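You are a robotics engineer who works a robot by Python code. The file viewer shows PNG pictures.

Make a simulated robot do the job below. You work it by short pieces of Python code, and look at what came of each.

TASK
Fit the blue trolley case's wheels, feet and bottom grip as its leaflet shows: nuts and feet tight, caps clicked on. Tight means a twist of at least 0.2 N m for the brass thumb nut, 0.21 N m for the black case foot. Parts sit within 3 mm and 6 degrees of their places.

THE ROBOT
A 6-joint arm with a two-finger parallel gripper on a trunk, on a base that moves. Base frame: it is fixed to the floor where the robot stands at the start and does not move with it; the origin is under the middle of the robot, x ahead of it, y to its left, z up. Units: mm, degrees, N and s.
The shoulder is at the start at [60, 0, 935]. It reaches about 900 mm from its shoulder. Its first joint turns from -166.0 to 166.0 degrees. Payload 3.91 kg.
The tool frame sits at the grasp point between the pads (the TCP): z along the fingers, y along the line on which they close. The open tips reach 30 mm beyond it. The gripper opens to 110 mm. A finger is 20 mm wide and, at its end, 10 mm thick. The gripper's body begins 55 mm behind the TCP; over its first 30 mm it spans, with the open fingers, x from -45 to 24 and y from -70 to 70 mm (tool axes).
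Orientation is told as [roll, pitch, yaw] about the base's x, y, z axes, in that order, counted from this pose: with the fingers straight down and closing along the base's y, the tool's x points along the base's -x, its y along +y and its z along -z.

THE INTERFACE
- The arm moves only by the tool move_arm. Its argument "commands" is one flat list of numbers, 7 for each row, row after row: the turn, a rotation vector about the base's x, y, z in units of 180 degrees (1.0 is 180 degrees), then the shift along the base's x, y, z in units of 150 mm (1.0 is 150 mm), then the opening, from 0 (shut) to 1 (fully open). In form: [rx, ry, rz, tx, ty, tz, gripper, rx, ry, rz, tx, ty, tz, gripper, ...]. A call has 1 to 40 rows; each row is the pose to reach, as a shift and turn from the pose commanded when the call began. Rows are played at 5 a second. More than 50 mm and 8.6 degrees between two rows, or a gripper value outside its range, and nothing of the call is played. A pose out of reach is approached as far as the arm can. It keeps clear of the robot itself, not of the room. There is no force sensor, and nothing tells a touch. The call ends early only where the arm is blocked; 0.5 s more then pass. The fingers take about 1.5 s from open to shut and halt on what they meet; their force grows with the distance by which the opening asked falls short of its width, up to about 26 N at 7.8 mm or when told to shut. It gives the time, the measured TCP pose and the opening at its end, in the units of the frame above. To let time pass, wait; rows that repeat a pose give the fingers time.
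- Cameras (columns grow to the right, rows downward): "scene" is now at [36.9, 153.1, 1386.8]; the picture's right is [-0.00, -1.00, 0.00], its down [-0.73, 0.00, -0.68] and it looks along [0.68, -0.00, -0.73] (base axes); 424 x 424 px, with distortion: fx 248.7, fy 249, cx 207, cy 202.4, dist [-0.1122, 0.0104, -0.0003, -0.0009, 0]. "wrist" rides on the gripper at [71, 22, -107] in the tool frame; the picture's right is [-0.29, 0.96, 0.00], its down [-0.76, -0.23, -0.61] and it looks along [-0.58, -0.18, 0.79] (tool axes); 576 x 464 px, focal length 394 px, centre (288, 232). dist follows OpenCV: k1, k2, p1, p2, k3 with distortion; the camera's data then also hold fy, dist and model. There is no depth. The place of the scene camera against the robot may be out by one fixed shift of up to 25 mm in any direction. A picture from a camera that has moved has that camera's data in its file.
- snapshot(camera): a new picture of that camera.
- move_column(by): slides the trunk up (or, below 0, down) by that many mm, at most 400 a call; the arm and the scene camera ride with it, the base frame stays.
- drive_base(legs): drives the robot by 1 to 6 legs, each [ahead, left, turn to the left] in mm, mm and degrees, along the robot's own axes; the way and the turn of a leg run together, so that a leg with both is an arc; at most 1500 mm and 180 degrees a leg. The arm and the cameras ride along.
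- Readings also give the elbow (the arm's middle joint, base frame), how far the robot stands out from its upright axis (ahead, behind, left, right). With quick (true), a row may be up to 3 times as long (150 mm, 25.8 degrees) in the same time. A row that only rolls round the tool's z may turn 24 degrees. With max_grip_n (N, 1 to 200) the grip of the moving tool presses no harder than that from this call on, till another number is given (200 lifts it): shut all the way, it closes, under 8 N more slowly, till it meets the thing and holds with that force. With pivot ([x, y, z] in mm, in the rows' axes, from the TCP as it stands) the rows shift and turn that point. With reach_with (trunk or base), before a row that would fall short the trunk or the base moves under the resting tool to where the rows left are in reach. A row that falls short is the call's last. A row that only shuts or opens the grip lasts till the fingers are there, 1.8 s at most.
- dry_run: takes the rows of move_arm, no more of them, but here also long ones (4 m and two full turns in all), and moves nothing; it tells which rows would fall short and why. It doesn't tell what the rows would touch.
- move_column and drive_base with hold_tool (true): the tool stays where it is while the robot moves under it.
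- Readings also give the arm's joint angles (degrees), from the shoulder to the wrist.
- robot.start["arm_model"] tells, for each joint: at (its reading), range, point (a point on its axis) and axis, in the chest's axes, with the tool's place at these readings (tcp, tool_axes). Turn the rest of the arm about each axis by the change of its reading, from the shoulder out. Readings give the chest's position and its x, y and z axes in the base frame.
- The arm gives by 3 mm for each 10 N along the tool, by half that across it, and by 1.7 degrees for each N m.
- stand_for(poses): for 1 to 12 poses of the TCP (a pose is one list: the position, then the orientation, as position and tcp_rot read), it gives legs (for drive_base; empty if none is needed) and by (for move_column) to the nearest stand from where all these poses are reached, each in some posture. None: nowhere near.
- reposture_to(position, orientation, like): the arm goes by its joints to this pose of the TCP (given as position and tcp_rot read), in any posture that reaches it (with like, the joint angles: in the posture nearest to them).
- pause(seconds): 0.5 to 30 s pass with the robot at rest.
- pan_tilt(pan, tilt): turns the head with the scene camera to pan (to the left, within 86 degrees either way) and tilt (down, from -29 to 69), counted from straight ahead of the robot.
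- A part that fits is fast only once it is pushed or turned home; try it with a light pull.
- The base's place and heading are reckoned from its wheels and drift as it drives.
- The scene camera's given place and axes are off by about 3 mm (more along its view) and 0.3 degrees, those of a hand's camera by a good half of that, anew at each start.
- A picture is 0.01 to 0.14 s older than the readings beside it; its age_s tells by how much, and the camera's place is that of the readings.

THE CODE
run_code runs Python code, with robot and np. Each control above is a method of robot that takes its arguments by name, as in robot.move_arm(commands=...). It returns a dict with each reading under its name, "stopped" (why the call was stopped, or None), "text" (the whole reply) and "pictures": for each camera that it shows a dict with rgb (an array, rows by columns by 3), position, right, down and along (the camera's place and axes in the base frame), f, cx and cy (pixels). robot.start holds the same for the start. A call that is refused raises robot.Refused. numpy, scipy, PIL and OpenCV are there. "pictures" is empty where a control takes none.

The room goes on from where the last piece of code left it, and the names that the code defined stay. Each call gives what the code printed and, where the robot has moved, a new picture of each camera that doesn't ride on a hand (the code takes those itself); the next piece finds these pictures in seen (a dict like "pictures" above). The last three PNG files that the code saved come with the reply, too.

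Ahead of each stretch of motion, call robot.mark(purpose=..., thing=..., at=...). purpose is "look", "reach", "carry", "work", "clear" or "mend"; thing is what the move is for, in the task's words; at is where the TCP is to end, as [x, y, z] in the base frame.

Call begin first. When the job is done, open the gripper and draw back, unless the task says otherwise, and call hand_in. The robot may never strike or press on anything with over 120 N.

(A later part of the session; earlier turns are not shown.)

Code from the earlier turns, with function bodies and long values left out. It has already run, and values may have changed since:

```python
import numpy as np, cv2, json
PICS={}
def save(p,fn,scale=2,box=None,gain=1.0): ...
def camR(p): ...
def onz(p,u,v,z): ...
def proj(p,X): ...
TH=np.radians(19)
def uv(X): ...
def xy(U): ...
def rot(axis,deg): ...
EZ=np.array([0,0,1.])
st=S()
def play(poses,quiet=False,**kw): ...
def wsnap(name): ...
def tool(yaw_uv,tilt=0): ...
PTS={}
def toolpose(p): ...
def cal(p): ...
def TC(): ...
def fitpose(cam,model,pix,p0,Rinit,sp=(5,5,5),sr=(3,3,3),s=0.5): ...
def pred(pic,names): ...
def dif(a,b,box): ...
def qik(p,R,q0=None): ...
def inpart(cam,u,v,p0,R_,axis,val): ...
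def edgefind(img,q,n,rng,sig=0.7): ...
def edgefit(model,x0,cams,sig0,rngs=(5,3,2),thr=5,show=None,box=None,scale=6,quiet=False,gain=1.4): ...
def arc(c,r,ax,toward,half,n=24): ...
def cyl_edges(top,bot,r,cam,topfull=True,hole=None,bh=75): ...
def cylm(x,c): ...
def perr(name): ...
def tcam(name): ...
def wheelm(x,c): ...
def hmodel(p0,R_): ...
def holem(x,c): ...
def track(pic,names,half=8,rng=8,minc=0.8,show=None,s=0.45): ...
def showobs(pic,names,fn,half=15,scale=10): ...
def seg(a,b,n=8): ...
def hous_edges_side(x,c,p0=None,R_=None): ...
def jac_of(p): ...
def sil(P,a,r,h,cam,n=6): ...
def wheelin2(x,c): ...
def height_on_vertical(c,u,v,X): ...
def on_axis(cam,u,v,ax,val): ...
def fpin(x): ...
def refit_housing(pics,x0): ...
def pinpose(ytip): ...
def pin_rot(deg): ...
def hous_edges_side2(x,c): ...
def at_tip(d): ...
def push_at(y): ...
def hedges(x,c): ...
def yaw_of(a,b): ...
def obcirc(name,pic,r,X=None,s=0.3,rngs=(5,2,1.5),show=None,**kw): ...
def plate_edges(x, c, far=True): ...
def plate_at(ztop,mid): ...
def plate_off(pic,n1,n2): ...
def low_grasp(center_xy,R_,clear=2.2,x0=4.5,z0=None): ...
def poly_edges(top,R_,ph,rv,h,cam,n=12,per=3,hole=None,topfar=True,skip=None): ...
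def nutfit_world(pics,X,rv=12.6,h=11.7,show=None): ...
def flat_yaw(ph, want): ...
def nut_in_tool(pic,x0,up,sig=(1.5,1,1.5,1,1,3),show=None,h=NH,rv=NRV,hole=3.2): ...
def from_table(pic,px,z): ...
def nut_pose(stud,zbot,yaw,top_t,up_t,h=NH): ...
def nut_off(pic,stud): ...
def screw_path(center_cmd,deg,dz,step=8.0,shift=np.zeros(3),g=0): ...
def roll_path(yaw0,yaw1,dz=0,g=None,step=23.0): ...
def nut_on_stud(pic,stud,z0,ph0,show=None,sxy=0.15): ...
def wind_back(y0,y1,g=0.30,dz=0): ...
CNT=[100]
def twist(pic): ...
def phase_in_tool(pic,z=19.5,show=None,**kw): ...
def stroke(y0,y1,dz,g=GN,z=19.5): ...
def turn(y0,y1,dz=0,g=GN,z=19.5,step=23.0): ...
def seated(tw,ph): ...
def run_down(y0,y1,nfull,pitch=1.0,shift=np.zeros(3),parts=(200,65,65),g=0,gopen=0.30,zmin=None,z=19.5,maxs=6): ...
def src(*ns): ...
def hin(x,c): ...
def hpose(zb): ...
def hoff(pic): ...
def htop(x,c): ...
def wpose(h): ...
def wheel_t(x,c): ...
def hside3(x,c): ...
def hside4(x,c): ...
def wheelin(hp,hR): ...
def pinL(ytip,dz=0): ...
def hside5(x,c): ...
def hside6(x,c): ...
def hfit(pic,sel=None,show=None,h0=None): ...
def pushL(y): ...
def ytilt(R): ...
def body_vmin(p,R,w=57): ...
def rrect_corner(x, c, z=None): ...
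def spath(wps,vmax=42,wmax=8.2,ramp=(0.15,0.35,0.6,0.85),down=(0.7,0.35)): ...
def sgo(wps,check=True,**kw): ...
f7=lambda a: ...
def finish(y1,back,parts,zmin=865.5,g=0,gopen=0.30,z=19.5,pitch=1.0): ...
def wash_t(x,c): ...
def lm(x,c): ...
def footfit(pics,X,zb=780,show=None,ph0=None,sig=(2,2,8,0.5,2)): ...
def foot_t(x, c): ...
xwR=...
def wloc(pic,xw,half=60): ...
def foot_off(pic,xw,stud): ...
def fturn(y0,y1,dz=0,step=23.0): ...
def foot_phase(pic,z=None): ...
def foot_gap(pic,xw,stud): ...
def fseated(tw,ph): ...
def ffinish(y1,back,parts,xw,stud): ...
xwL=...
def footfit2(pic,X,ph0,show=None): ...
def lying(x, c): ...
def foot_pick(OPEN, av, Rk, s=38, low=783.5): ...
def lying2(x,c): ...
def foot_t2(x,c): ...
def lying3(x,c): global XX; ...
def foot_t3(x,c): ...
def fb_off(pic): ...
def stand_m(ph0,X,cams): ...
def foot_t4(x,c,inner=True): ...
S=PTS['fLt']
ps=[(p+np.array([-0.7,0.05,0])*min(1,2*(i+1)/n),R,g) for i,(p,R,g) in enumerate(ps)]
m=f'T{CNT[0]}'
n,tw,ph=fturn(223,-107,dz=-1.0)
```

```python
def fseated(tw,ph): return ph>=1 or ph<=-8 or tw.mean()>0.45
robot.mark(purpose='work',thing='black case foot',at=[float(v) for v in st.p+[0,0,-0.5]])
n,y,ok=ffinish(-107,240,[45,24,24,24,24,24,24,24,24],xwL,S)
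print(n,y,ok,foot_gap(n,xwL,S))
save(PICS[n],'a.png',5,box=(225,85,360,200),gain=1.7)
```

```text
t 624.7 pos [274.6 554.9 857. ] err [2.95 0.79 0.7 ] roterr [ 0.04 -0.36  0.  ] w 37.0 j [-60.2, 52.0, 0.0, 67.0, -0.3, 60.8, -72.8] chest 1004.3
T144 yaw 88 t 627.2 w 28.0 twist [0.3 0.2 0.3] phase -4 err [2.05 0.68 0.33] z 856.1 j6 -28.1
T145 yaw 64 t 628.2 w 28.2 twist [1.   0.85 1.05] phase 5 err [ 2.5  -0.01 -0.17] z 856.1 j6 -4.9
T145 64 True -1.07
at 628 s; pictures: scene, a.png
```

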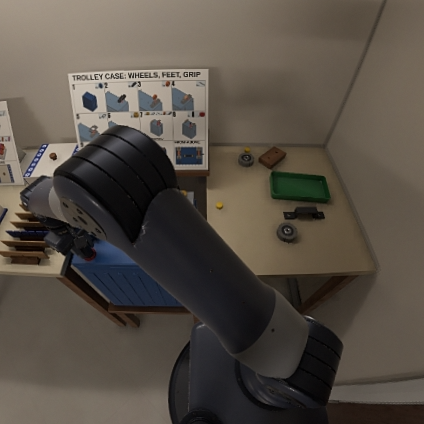

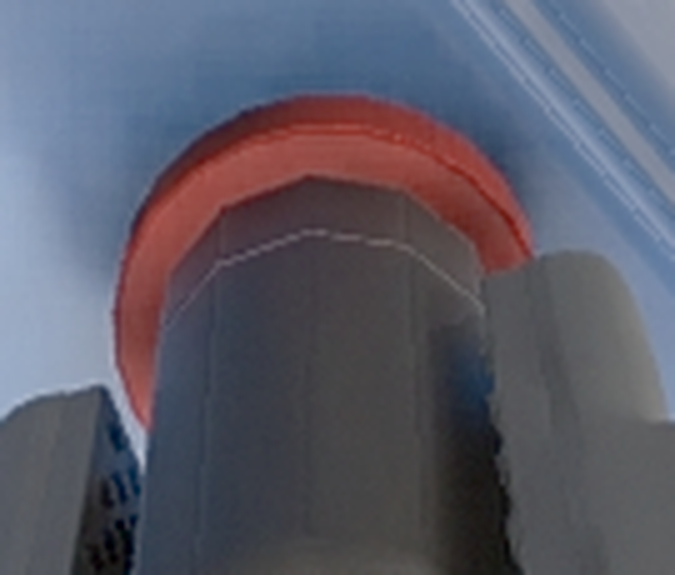

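```python
G0=np.r_[xy([595.5,-217])[:2],790] if len(xy([595.5,-217,790]))==3 else None
G0=xy([595.5,-217,790]); print(G0)
lst=[]
for k,p in PICS.items():
    if 'dist' in p: continue
    c=cal(k); d=(G0-c['position'])@camR(c)
    if d[2]<=0: continue
    q=proj(c,G0)[0]
    if 20<q[0]<556 and 20<q[1]<380: lst.append((k,np.round(q),round(np.linalg.norm(d)),np.round(uv(c['position']))))
for l in lst: print(l)
print([k for k in PICS if 'dist' in PICS[k]])
```

```text
[633.7 -11.3 790. ]
Traceback (most recent call last):
  File "code248", line 6, in <module>
    c=cal(k); d=(G0-c['position'])@camR(c)
  File "code19", line 22, in cal
    c=mkcam(*toolpose(p)); c['rgb']=p['rgb']; return c
             ~~~~~~~~^^^
  File "code19", line 15, in toolpose
    return prior_pose(p)
  File "code19", line 10, in prior_pose
    R=Rot.from_matrix([p['tR'],R2]).mean().as_matrix()
                       ~^^^^^^
KeyError: 'tR'
at 628 s; pictures: none, as the robot has not moved
```

```python
def seen_in(X,rows_max=380):
    lst=[]
    for k,p in PICS.items():
        if 'dist' in p or 'tR' not in p: continue
        c=cal(k); d=(X-c['position'])@camR(c)
        if d[2]<=0: continue
        q=proj(c,X)[0]
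        if 20<q[0]<556 and 20<q[1]<min(rows_max,430-q[0]*0.36): lst.append((k,np.round(q),round(np.linalg.norm(d)),np.round(uv(c['position']))))
    return lst
for l in seen_in(G0): print(l)
print([k for k in PICS if 'dist' in PICS[k]])
print([k for k in PICS if 'dist' not in PICS[k]][:60])
```

```text
('W1', array([289.,  52.]), 275, array([ 594., -129., 1051.]))
('F1', array([330., 211.]), 239, array([ 466., -260.,  987.]))
('F2', array([331., 267.]), 200, array([ 465., -258.,  937.]))
('F19', array([270., 247.]), 826, array([389., 577., 887.]))
('F20', array([270., 247.]), 826, array([389., 577., 887.]))
['s0', 's1', 's2', 's3', 's4', 's5', 's6', 's7', 's8', 's9']
['w0', 'L1', 'L2', 'L3', 'C1', 'C2', 'C3', 'H1', 'H2', 'H3', 'H4', 'H5', 'H6', 'H7', 'H8', 'H9', 'H10', 'W1', 'W2', 'W3', 'W4', 'W5', 'W6', 'W7', 'W8', 'A1', 'A2', 'A3', 'A4', 'A5', 'A6', 'A7', 'A8', 'A9', 'P1', 'P2', 'P3', 'P4', 'P5', 'P6', 'N1', 'N2', 'N3', 'N4', 'N5', 'N6', 'N7', 'N8', 'N9', 'N10', 'N11', 'N12', 'N13', 'N14', 'N15', 'T101', 'T102', 'N16', 'T103', 'T104']
at 628 s; pictures: none, as the robot has not moved
```

```python
save(PICS['W1'],'a.png',5,box=(180,0,400,120),gain=1.8)
save(PICS['F2'],'b.png',4,box=(180,170,480,370),gain=1.8)
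save(np.hstack([PICS['L2']['rgb'],PICS['L3']['rgb']]),'c.png',1.5)
```

```text
at 628 s; pictures: a.png, b.png, c.png
```

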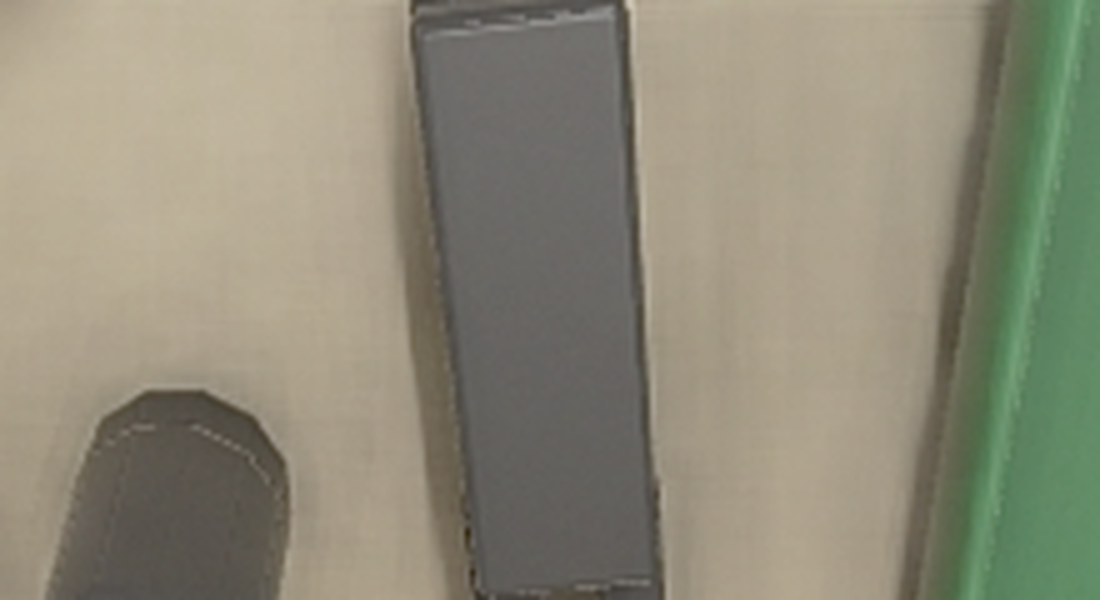

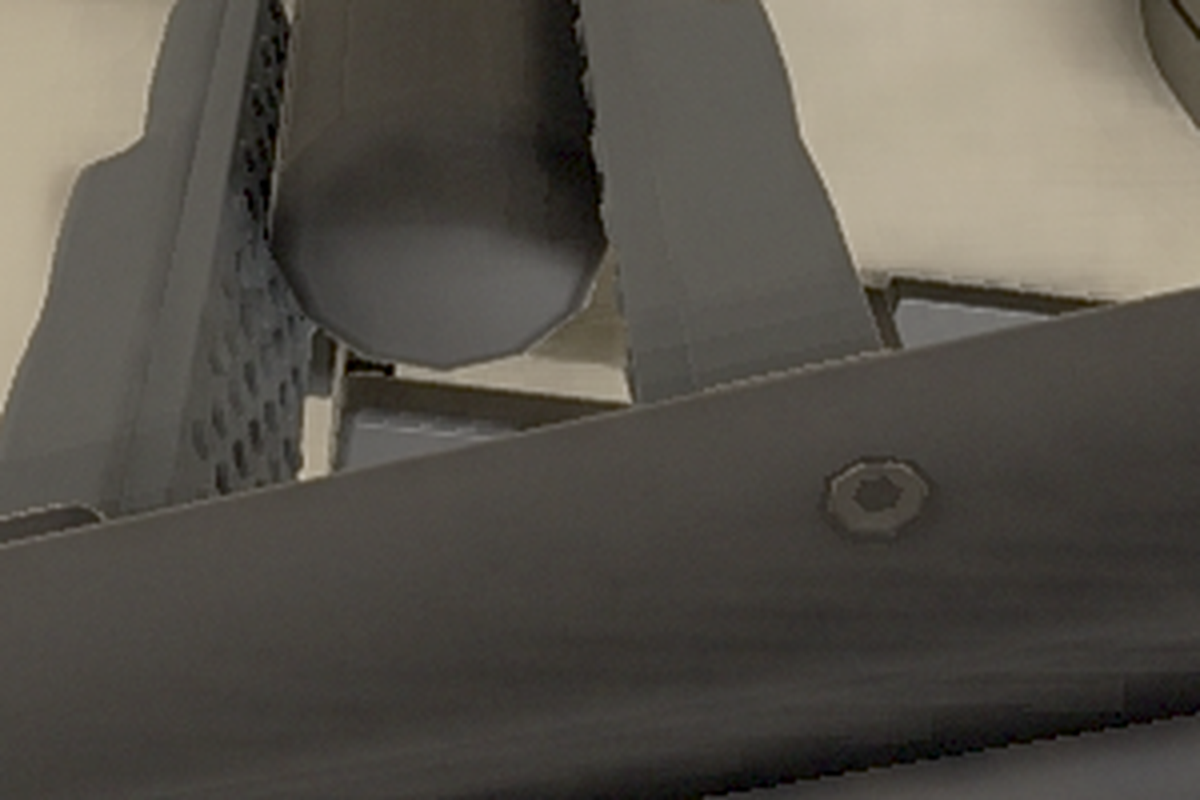

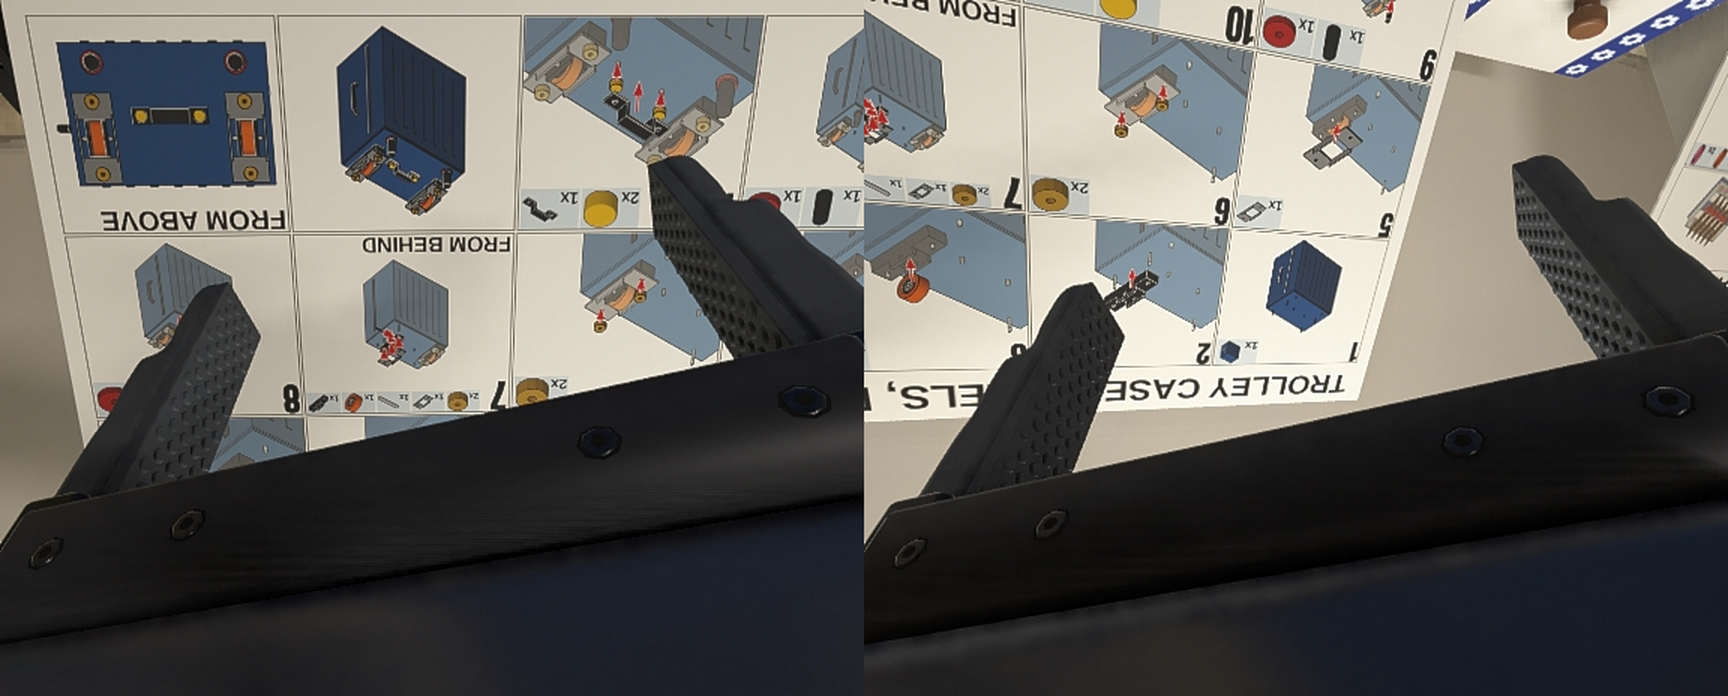

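```python
save(PICS['F1'],'a.png',2.2,gain=1.6)
save(PICS['PB1'],'b.png',2,gain=1.6)
save(PICS['L2']['rgb'][::-1,::-1],'c.png',7,box=(576-510,464-160,576-340,464-5))
```

```text
at 628 s; pictures: a.png, b.png, c.png
```

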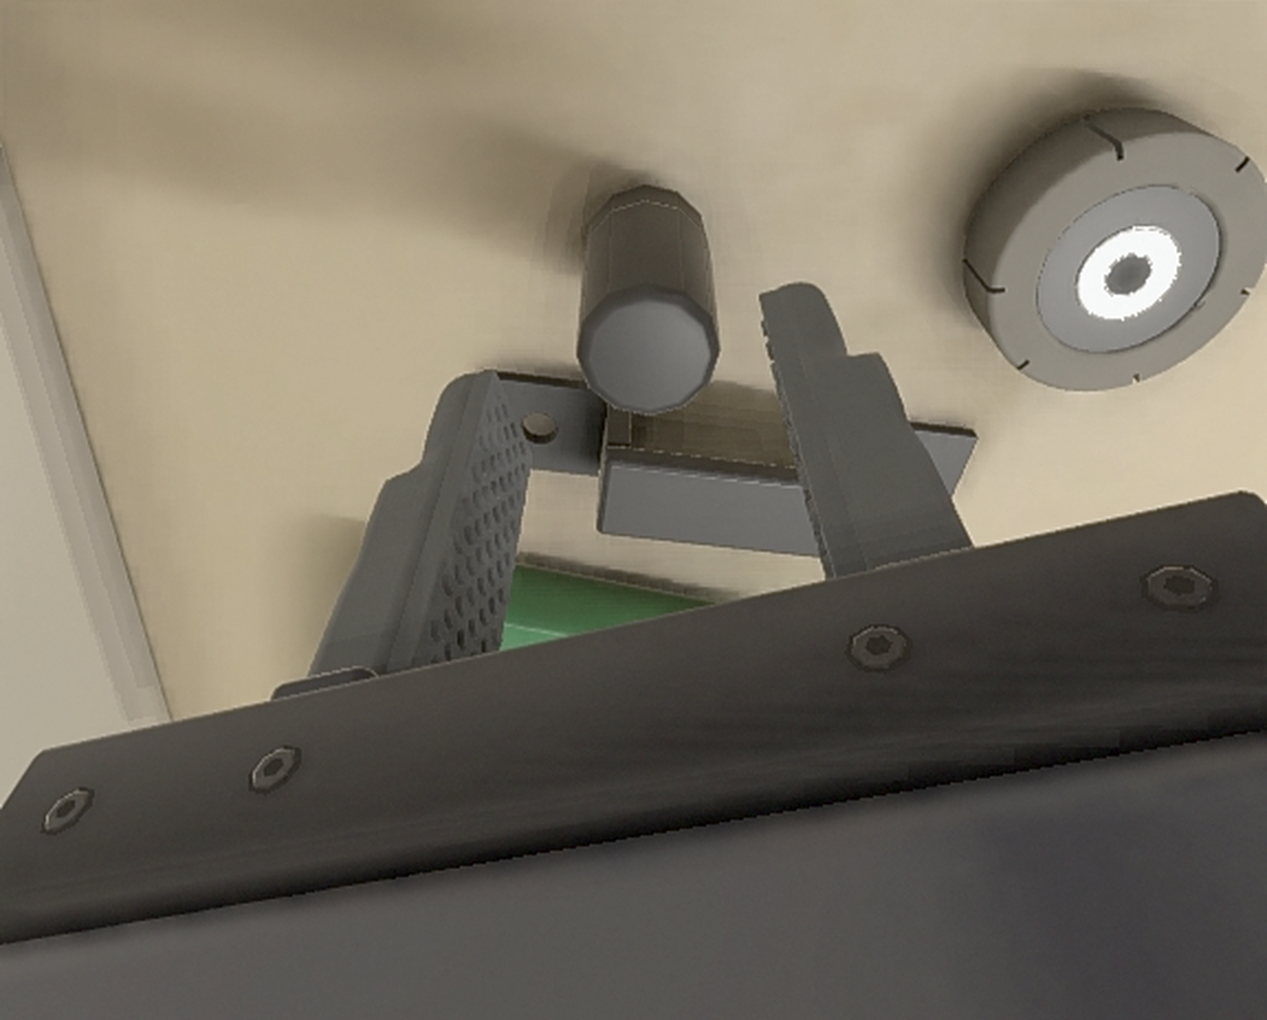

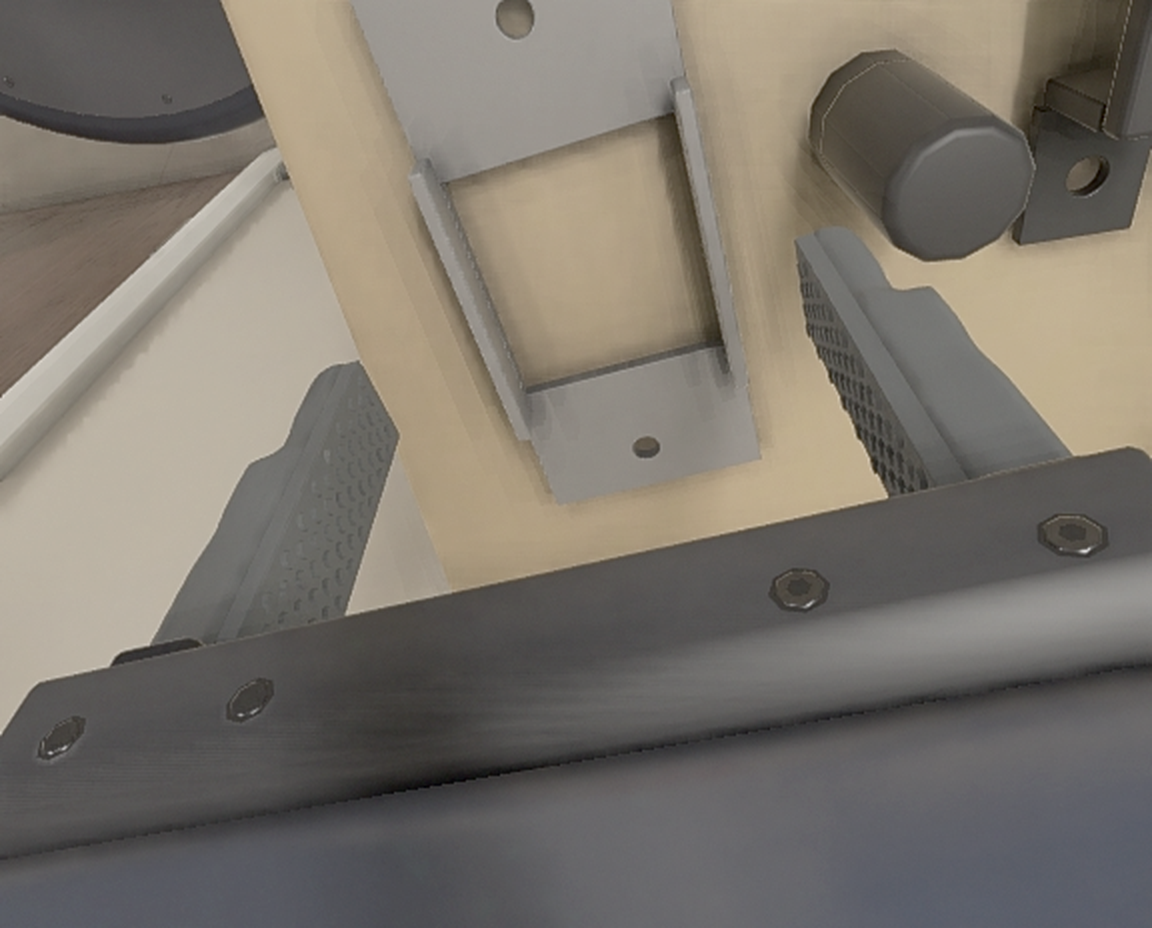

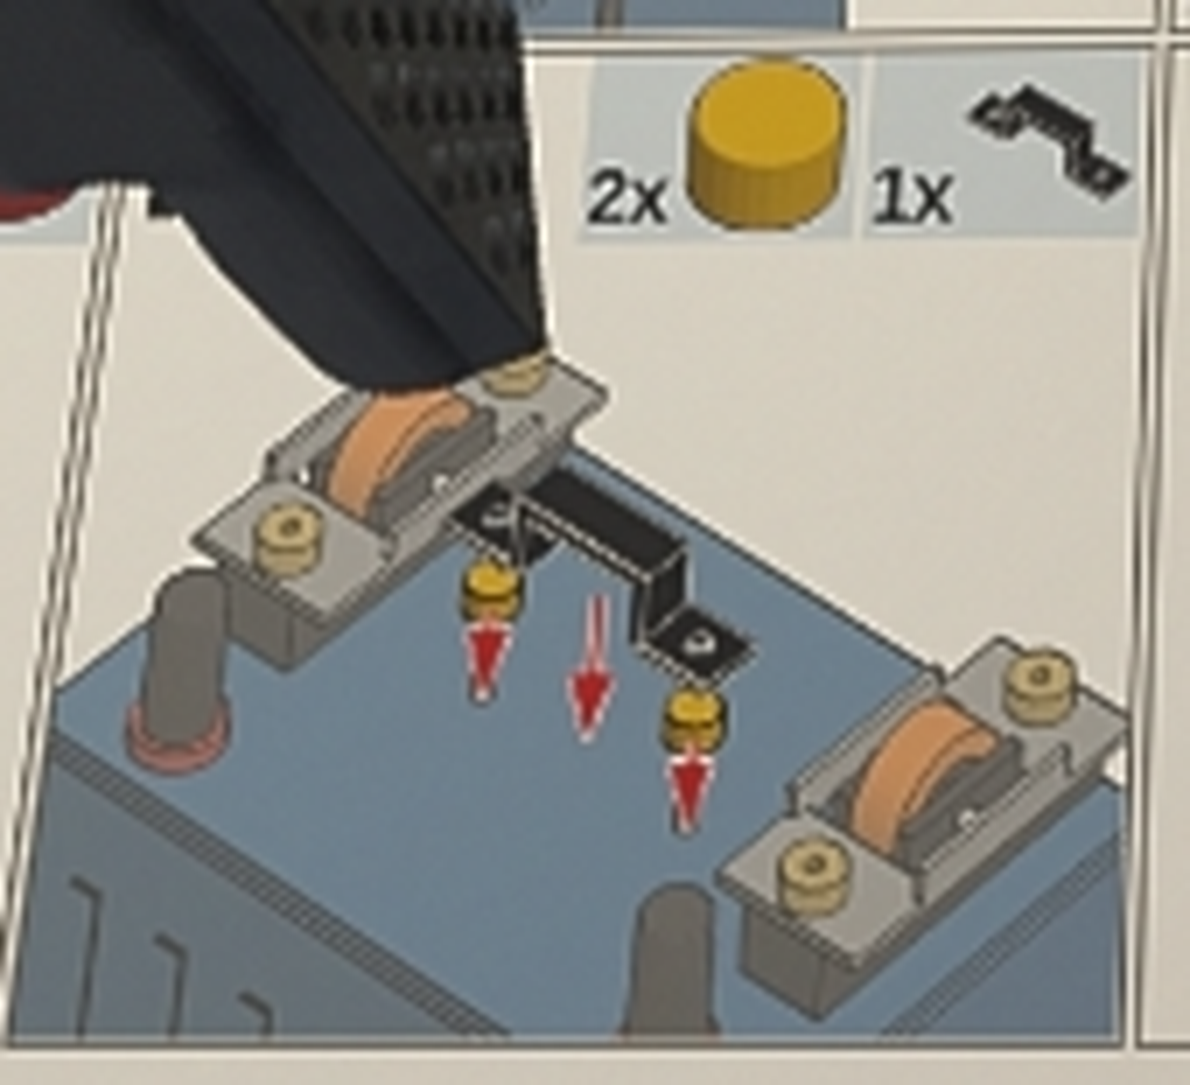

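```python
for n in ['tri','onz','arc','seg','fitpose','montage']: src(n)
# bridge top corners
def P(pic,px): return (cal(pic),np.array(px,float))
for z in (806,808,810,812,814):
    print(z,'F1',uv(onz(cal('F1'),[610/2.2,463/2.2],z)),uv(onz(cal('F1'),[601/2.2,529/2.2],z)),'W1',uv(onz(cal('W1'),[180+478/5,593/5],z)),uv(onz(cal('W1'),[180+652/5,580/5],z)),uv(onz(cal('W1'),[180+426/5,38/5],z)),uv(onz(cal('W1'),[180+615/5,15/5],z)))
save(PICS['NB5'],'a.png',2,gain=1.6)
```

```text
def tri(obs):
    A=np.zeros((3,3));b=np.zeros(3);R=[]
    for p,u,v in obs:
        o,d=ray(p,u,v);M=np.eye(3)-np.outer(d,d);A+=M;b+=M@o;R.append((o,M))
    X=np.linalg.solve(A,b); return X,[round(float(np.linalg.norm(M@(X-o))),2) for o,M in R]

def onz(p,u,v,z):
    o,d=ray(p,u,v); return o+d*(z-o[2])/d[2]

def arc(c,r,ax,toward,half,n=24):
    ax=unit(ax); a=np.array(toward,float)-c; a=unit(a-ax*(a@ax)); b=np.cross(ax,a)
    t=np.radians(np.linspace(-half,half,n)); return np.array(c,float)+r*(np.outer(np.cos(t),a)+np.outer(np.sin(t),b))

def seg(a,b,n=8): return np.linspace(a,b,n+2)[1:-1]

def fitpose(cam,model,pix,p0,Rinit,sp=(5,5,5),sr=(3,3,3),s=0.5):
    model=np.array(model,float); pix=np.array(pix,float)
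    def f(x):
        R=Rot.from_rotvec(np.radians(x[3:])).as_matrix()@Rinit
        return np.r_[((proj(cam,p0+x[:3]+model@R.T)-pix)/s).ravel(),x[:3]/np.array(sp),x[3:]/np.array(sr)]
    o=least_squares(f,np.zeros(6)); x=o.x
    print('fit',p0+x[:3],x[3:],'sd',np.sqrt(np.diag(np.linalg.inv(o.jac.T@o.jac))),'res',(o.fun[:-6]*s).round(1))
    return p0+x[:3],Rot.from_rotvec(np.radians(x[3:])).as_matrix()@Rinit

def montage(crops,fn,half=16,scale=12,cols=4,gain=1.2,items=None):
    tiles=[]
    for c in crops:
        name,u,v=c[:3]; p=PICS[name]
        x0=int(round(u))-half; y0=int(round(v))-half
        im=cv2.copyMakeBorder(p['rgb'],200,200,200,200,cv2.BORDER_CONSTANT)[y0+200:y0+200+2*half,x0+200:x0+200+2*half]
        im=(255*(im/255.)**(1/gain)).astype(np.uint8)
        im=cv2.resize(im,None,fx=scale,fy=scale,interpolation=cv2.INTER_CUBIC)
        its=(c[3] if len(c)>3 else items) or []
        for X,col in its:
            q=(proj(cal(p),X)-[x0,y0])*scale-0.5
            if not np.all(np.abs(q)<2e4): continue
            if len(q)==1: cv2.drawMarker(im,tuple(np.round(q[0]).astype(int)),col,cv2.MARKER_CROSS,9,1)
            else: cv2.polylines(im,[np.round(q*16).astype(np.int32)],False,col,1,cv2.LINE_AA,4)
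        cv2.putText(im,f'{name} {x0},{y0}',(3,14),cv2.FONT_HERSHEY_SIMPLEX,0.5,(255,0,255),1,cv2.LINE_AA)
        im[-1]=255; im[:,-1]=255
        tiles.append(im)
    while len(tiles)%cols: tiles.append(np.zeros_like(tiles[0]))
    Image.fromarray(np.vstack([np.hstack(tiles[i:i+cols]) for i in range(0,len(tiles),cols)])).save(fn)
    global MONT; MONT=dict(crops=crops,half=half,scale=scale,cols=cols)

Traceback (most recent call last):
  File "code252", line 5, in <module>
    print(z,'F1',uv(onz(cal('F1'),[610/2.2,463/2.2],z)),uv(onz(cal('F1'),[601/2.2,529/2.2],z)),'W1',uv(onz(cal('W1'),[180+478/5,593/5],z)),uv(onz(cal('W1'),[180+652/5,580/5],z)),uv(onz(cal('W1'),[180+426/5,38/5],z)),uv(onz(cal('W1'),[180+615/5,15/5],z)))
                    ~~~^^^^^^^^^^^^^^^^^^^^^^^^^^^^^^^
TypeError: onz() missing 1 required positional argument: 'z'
at 628 s; pictures: none, as the robot has not moved
```

```python
for z in (806,810,814,818):
    print(z,'F1',uv(onz(cal('F1'),610/2.2,463/2.2,z)),uv(onz(cal('F1'),601/2.2,529/2.2,z)),'W1',uv(onz(cal('W1'),180+478/5,593/5,z)),uv(onz(cal('W1'),180+652/5,580/5,z)),uv(onz(cal('W1'),180+426/5,38/5,z)),uv(onz(cal('W1'),180+615/5,15/5,z)))
save(PICS['NB5'],'a.png',2,gain=1.6)
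save(PICS['F1'],'b.png',6,box=(210,150,460,270),gain=1.8)
```

```text
806 F1 [ 589.1  -249.18  806.  ] [ 610.53 -248.78  806.  ] W1 [ 583.35 -253.44  806.  ] [ 606.68 -253.75  806.  ] [ 584.22 -186.83  806.  ] [ 605.24 -186.35  806.  ]
810 F1 [ 586.39 -249.42  810.  ] [ 607.34 -249.02  810.  ] W1 [ 583.52 -251.39  810.  ] [ 606.47 -251.7   810.  ] [ 584.38 -185.87  810.  ] [ 605.05 -185.41  810.  ]
814 F1 [ 583.67 -249.65  814.  ] [ 604.15 -249.26  814.  ] W1 [ 583.69 -249.35  814.  ] [ 606.26 -249.66  814.  ] [ 584.54 -184.92  814.  ] [ 604.87 -184.46  814.  ]
818 F1 [ 580.95 -249.88  818.  ] [ 600.96 -249.5   818.  ] W1 [ 583.87 -247.31  818.  ] [ 606.05 -247.61  818.  ] [ 584.7  -183.97  818.  ] [ 604.68 -183.52  818.  ]
at 628 s; pictures: a.png, b.png
```

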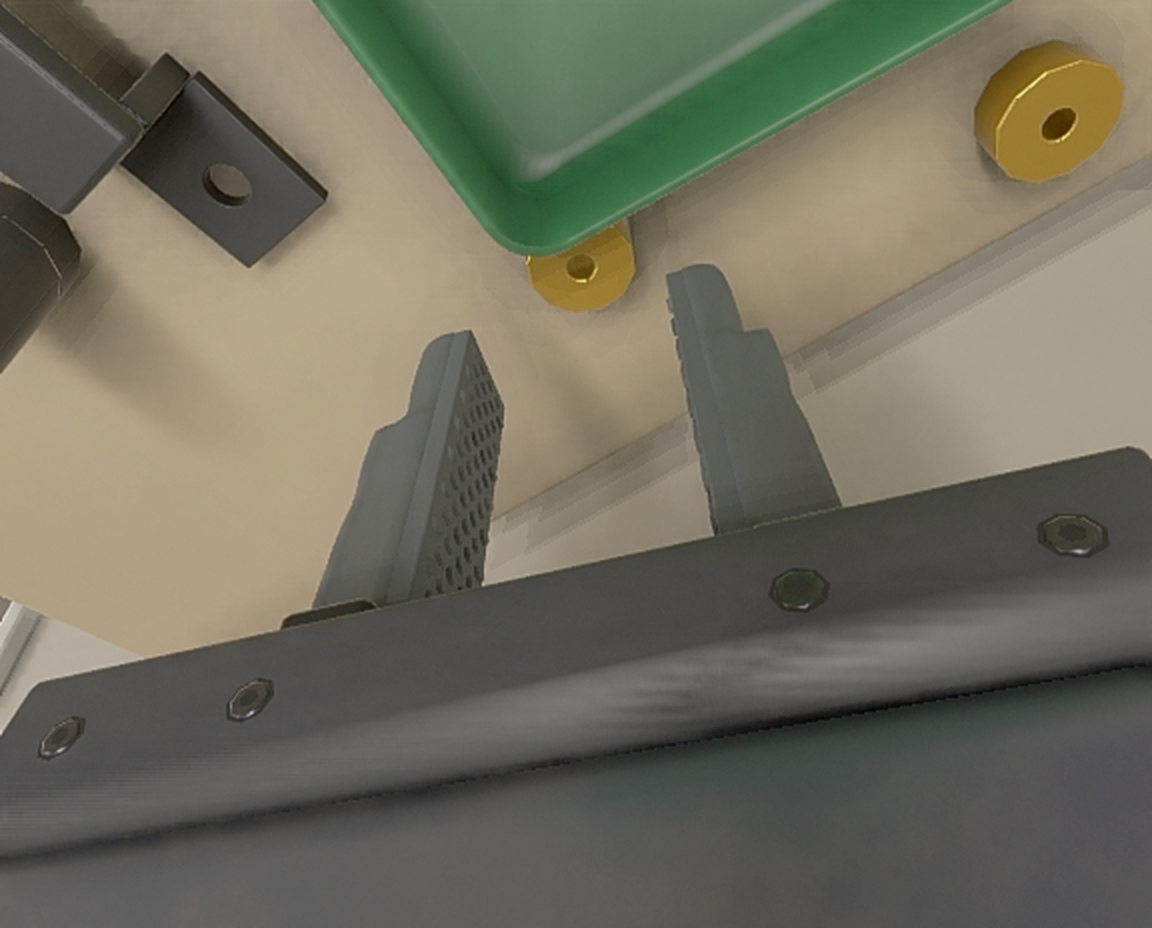

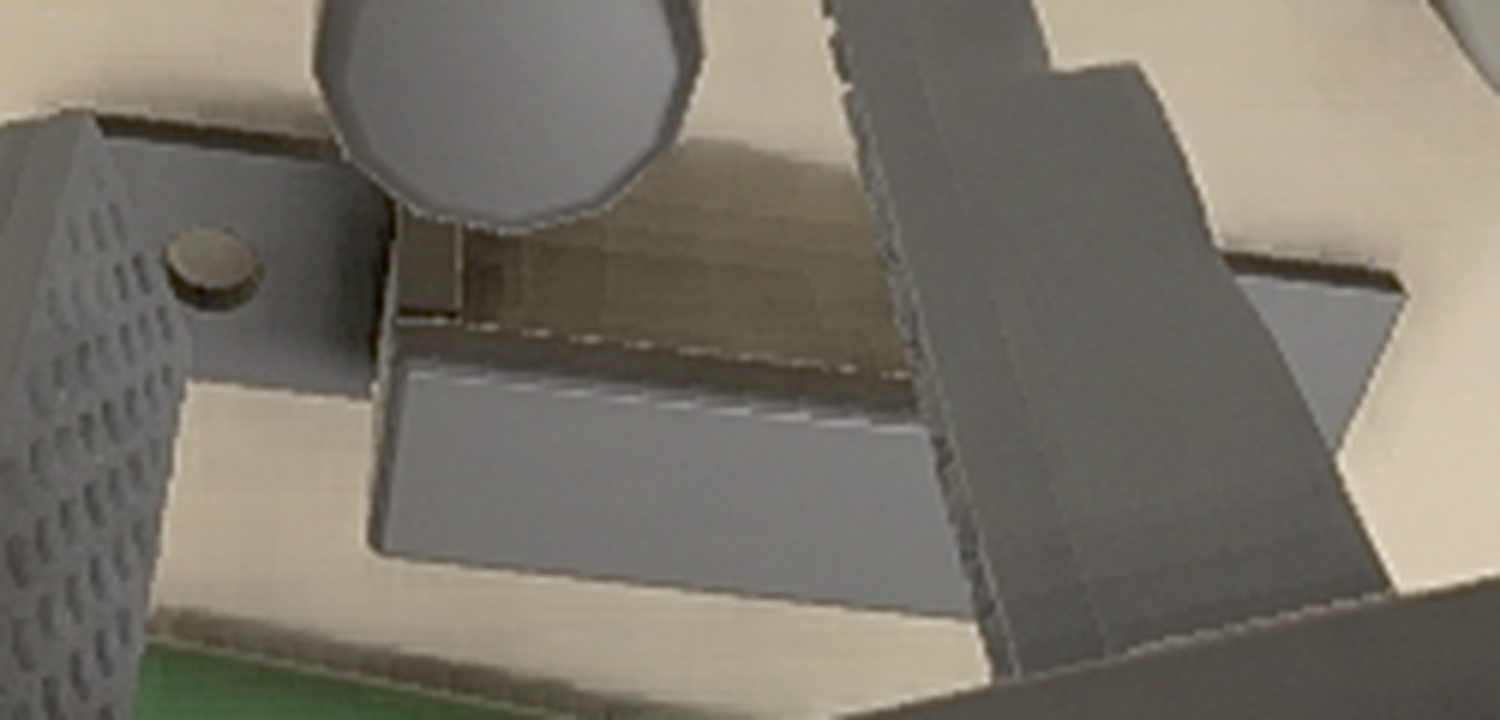

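```python
robot.mark(purpose='clear',thing='black case foot',at=[float(v) for v in st.p+[0,0,70]])
play([(st.p,st.R,0.40)],quiet=True); print(st.last['gripper_width'])
wsnap('F23')
p0=st.p.copy()
A=xy([594.8,-220,872])-np.array([1.5,0,0])
robot.mark(purpose='reach',thing='black grip',at=[float(v) for v in A])
sgo([(p0+[0,0,50],tool(64),0.42,25),(xy([452,395,935]),tool(66),0.42),(xy([560,-60,935]),tool(85),0.42),(xy([590,-200,905]),tool(90),0.42),(A,tool(90),0.42,25)],vmax=45)
wsnap('G1'); save(PICS['G1'],'a.png',2,gain=1.5); print(perr('G1'))
```

```text
44.1
22 every row is in reach
t 634.0 pos [635.1 -13.6 873.9] err [2.58 0.77 1.9 ] roterr [-0.25 -0.19 -0.1 ] w 46.4 j [22.2, 40.3, 0.0, 86.1, -0.3, 53.4, -112.0] chest 1004.8
[2.1  1.12 1.18]
at 634 s; pictures: scene, a.png
```

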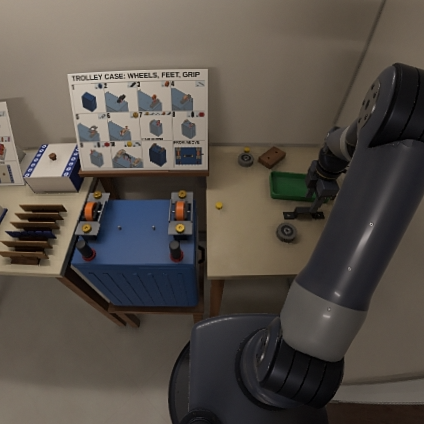

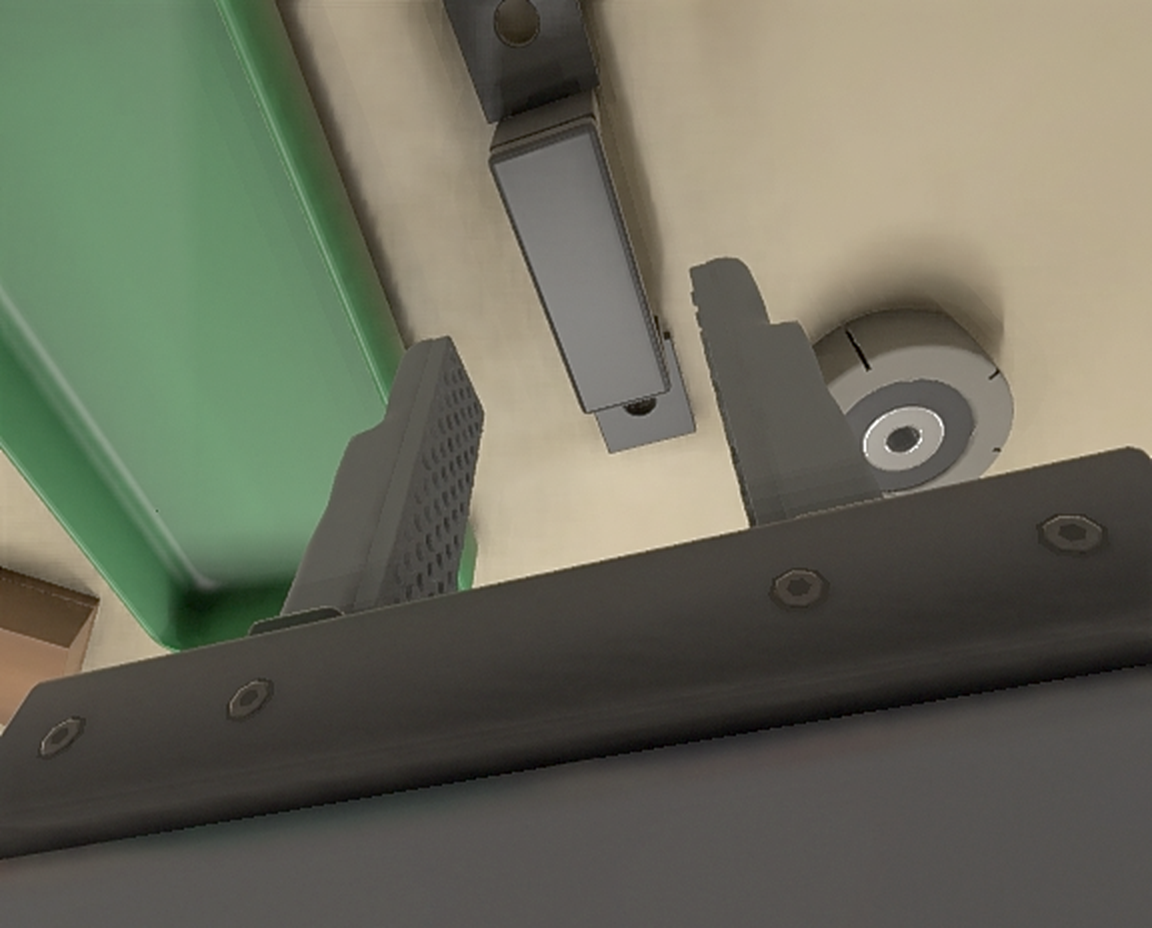

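```python
c=cal('G1')
for px in [(516,21),(610,452),(694,431),(672,338),(489,121),(597,86),(640,403)]:
    print(px,uv(onz(c,px[0]/2,px[1]/2,784.6)))
for px in [(495,163),(595,127),(585,411),(668,390)]:
    print(px,uv(onz(c,px[0]/2,px[1]/2,813.5)))
for pic,pxs in [('NB5',[(227,183),(249,267),(326,196),(199,76)]),('PB1',[(1086,176),(1022,243),(1131,227)]),('F1',[(540*2/2.2,427*2/2.2),(976*2/2.2,436*2/2.2)])]:
    print(pic,[uv(onz(cal(pic),a/2,b/2,784.6)) for a,b in pxs])
save(PICS['G1'],'a.png',10,box=(210,0,320,90),gain=1.8)
save(PICS['G1'],'b.png',10,box=(270,150,370,240),gain=1.8)
```

```text
(516, 21) [ 595.08 -269.88  784.6 ]
(610, 452) [ 606.91 -150.07  784.6 ]
(694, 431) [ 580.28 -150.29  784.6 ]
(672, 338) [ 579.61 -183.25  784.6 ]
(489, 121) [ 608.23 -252.1   784.6 ]
(597, 86) [ 581.64 -251.95  784.6 ]
(640, 403) [ 593.53 -164.89  784.6 ]
(495, 163) [ 604.93 -249.78  813.5 ]
(595, 127) [ 582.99 -250.52  813.5 ]
(585, 411) [ 604.68 -185.15  813.5 ]
(668, 390) [ 582.96 -185.12  813.5 ]
NB5 [array([ 596.01, -268.6 ,  784.6 ]), array([ 582.57, -284.64,  784.6 ]), array([ 610.68, -283.71,  784.6 ]), array([ 610.34, -251.49,  784.6 ])]
PB1 [array([ 595.38, -268.83,  784.6 ]), array([ 582.77, -284.35,  784.6 ]), array([ 609.86, -284.33,  784.6 ])]
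F1 [array([ 594.78, -268.4 ,  784.6 ]), array([ 579.41, -149.99,  784.6 ])]
at 634 s; pictures: a.png, b.png
```

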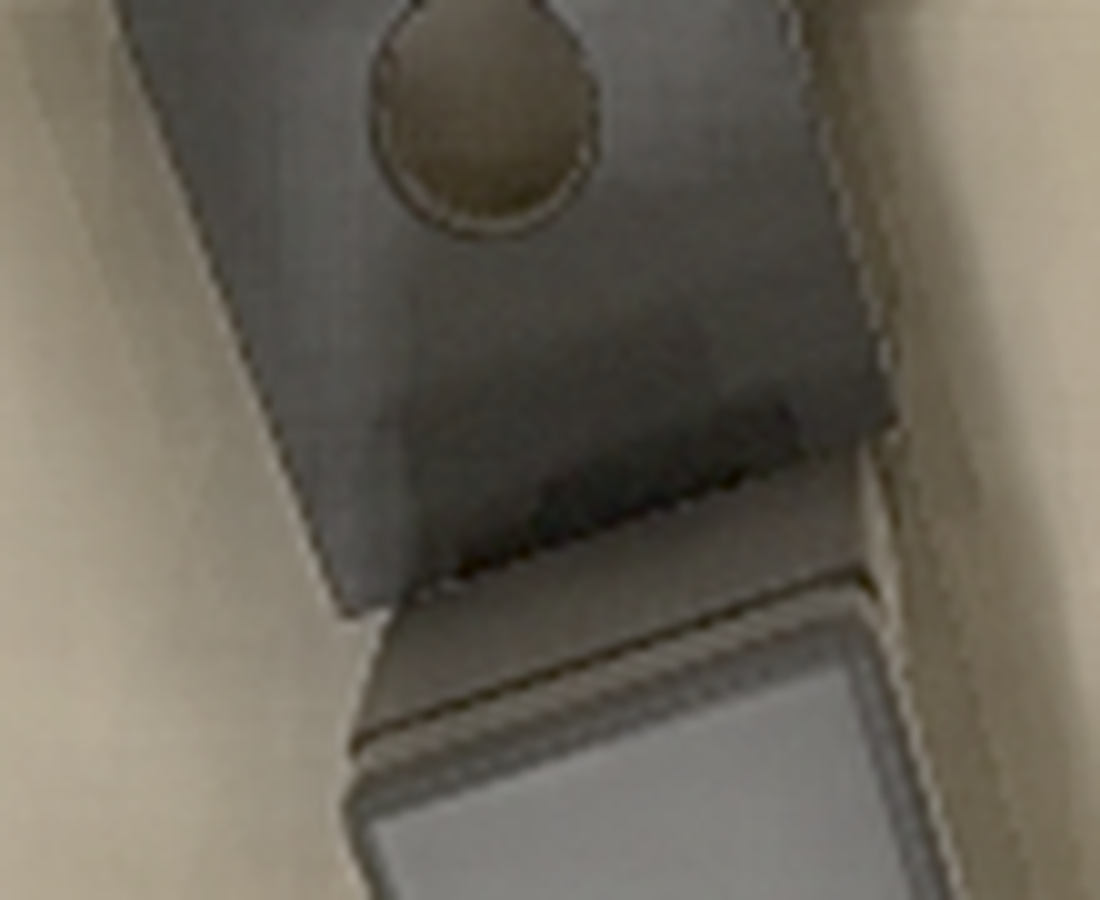

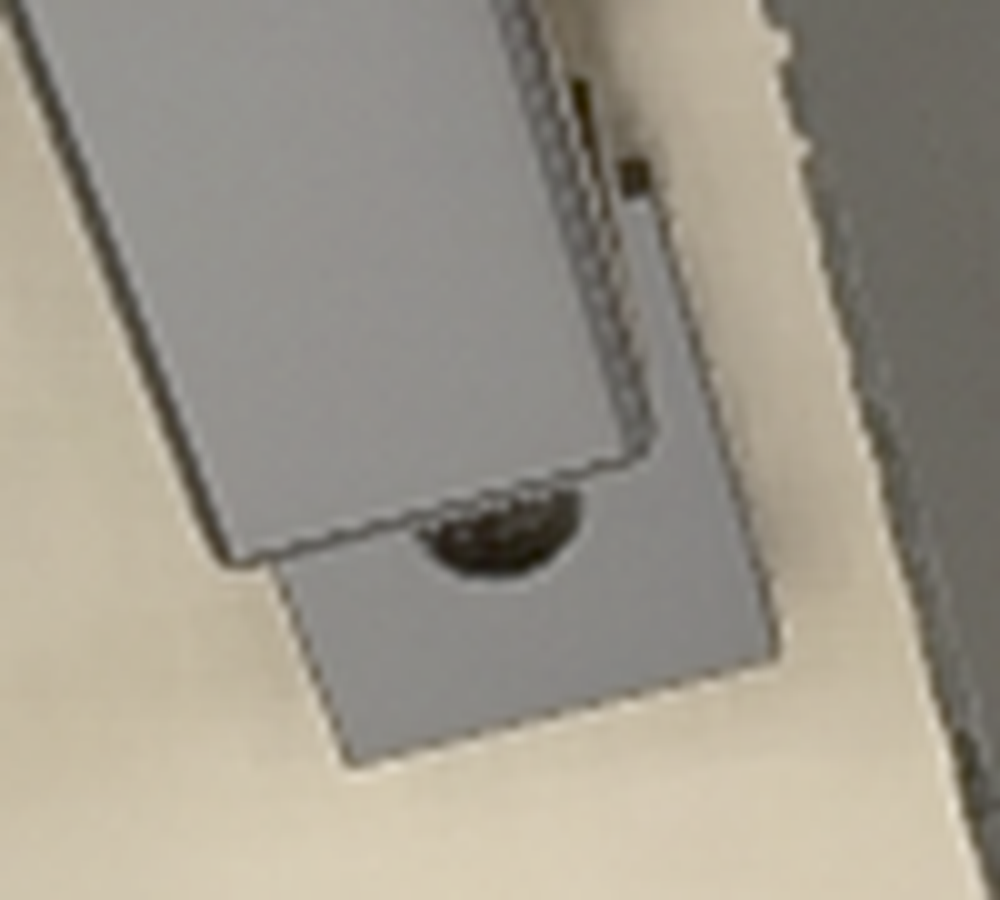

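```python
GS=dict(Lf=67.5,wf=13.4,tf=4.4,rh=5.0,hs=52.0,Lb=33.6,wb=11.5,hb=33.0)
def gmodel(p,R,s,cam,far=(56,67),rich=True,farhole=True):
    # grip frame: X from the near hole (-) to the far hole (+), Z up, origin on the bottom face
    T=lambda L:p+np.asarray(L)@R.T
    L=[]
    t=np.radians(np.linspace(-130,130,30)); L.append(T(np.c_[-s['hs']+s['rh']*np.cos(t),s['rh']*np.sin(t),0*t+s['tf']]))
    for sg in(1,-1):
        L.append(T(seg([-54,sg*s['wf'],s['tf']],[-35,sg*s['wf'],s['tf']],10)))
        L.append(T(seg([far[0],sg*s['wf'],s['tf']],[far[1],sg*s['wf'],s['tf']],8)))
    L.append(T(seg([s['Lf'],-12,s['tf']],[s['Lf'],12,s['tf']],12)))
    if farhole:
        t=np.radians(np.linspace(-60,60,10)); L.append(T(np.c_[s['hs']+s['rh']*np.cos(t),s['rh']*np.sin(t),0*t+s['tf']]))
    if rich:
        L.append(T(seg([-31,-s['wb'],s['hb']],[31,-s['wb'],s['hb']],24)))
        L.append(T(seg([s['Lb'],-10,s['hb']],[s['Lb'],10,s['hb']],8)))
    return L
def gR(yaw): return rot(EZ,np.degrees(TH)+yaw)
def gm1(x,c):
    s=dict(GS,Lf=x[3],wf=x[4],rh=x[5],hs=x[6],wb=x[7],Lb=x[8])
    return gmodel(xy([x[0],x[1],780.2]),gR(x[2]),s,c)
xg=edgefit(gm1,[594.3,-217.6,90.8,67.5,13.4,5,52.2,11.8,33],[cal('G1')],[1,1,1,1,.5,.3,.5,1,1],rngs=(3,2,1.5),thr=3,show='a.png')
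```

```text
edgefit [ 594.25 -217.79   90.8    68.38   14.03    4.95   52.5    11.74   33.04] n 116 med 0.15 inl 0.9
at 634 s; pictures: a.png
```

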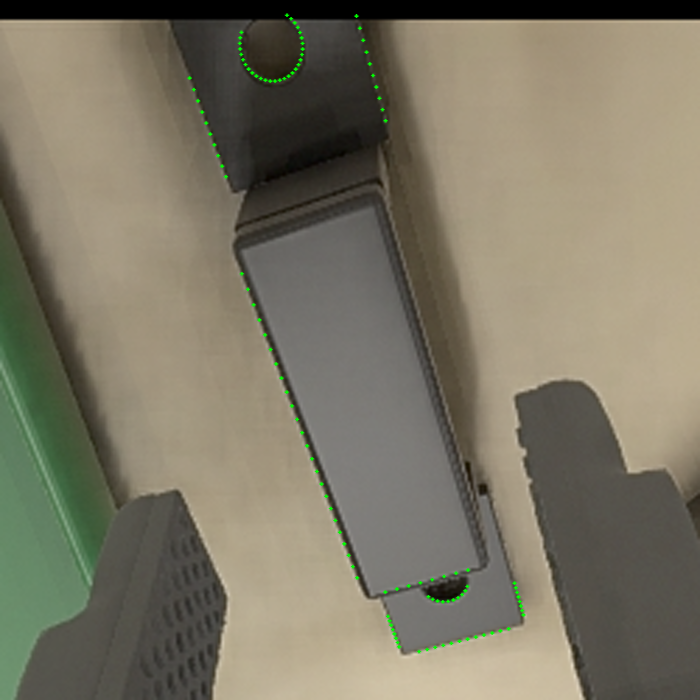

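```python
Gp=xy([xg[0],xg[1]-2.5,822.5])-np.array([2.0,0.9,0.3])
robot.mark(purpose='reach',thing='black grip',at=[float(v) for v in Gp])
sgo([(Gp+[0,0,25],tool(90.8),0.40),(Gp,tool(90.8),0.38)],vmax=16,ramp=(0.4,0.8))
wsnap('G2'); print(perr('G2'), uv(toolpose(PICS['G2'])[0]))
save(PICS['G2'],'a.png',2,gain=1.5)
```

```text
5 every row is in reach
t 635.5 pos [634.4 -14.3 823.7] err [2.81 1.42 1.5 ] roterr [-0.18 -0.38 -0.3 ] w 41.9 j [22.4, 45.7, 0.0, 87.5, -0.2, 46.5, -112.9] chest 1004.8
[2.73 1.59 0.83] [ 595.16 -219.87  823.03]
at 635 s; pictures: scene, a.png
```

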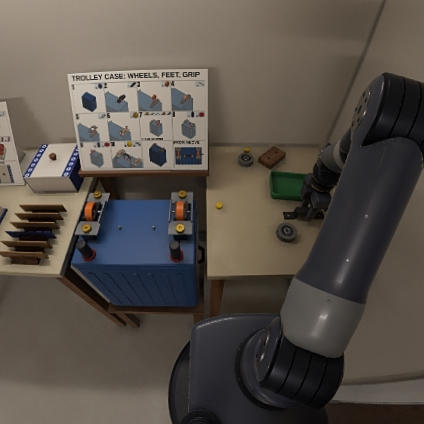

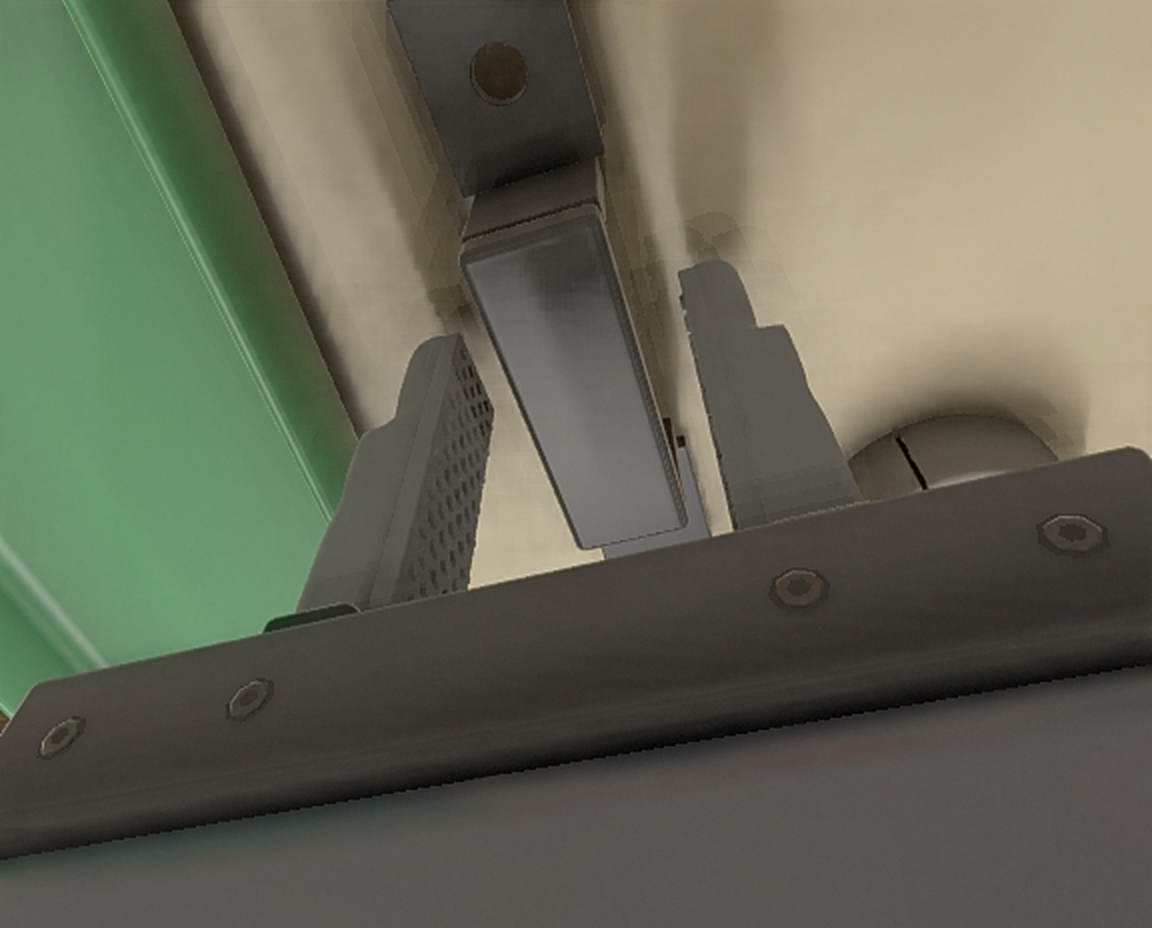

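```python
play([(st.p,st.R,0)]*3)
wsnap('G3')
p0=st.p.copy()
robot.mark(purpose='carry',thing='black grip',at=[float(v) for v in p0+[0,0,60]])
sgo([(p0+[0,0,60],st.R,0)],vmax=13,ramp=(0.2,0.5,0.8))
wsnap('G4')
save(np.hstack([PICS['G3']['rgb'][:320,150:420],PICS['G4']['rgb'][:320,150:420]]),'a.png',3,gain=1.6)
```

```text
t 636.6 pos [633.9 -14.6 822.8] err [2.31 1.12 0.6 ] roterr [-0.22 -0.29 -0.3 ] w 22.9 j [22.4, 45.6, 0.0, 87.6, -0.3, 46.6, -113.0] chest 1004.8
8 every row is in reach
t 638.5 pos [634.2 -16.6 881.6] err [ 2.61 -0.88 -0.6 ] roterr [-0.22 -0.29 -0.3 ] w 22.9 j [22.6, 39.1, 0.0, 86.1, -0.2, 54.6, -113.2] chest 1004.8
at 639 s; pictures: scene, a.png
```

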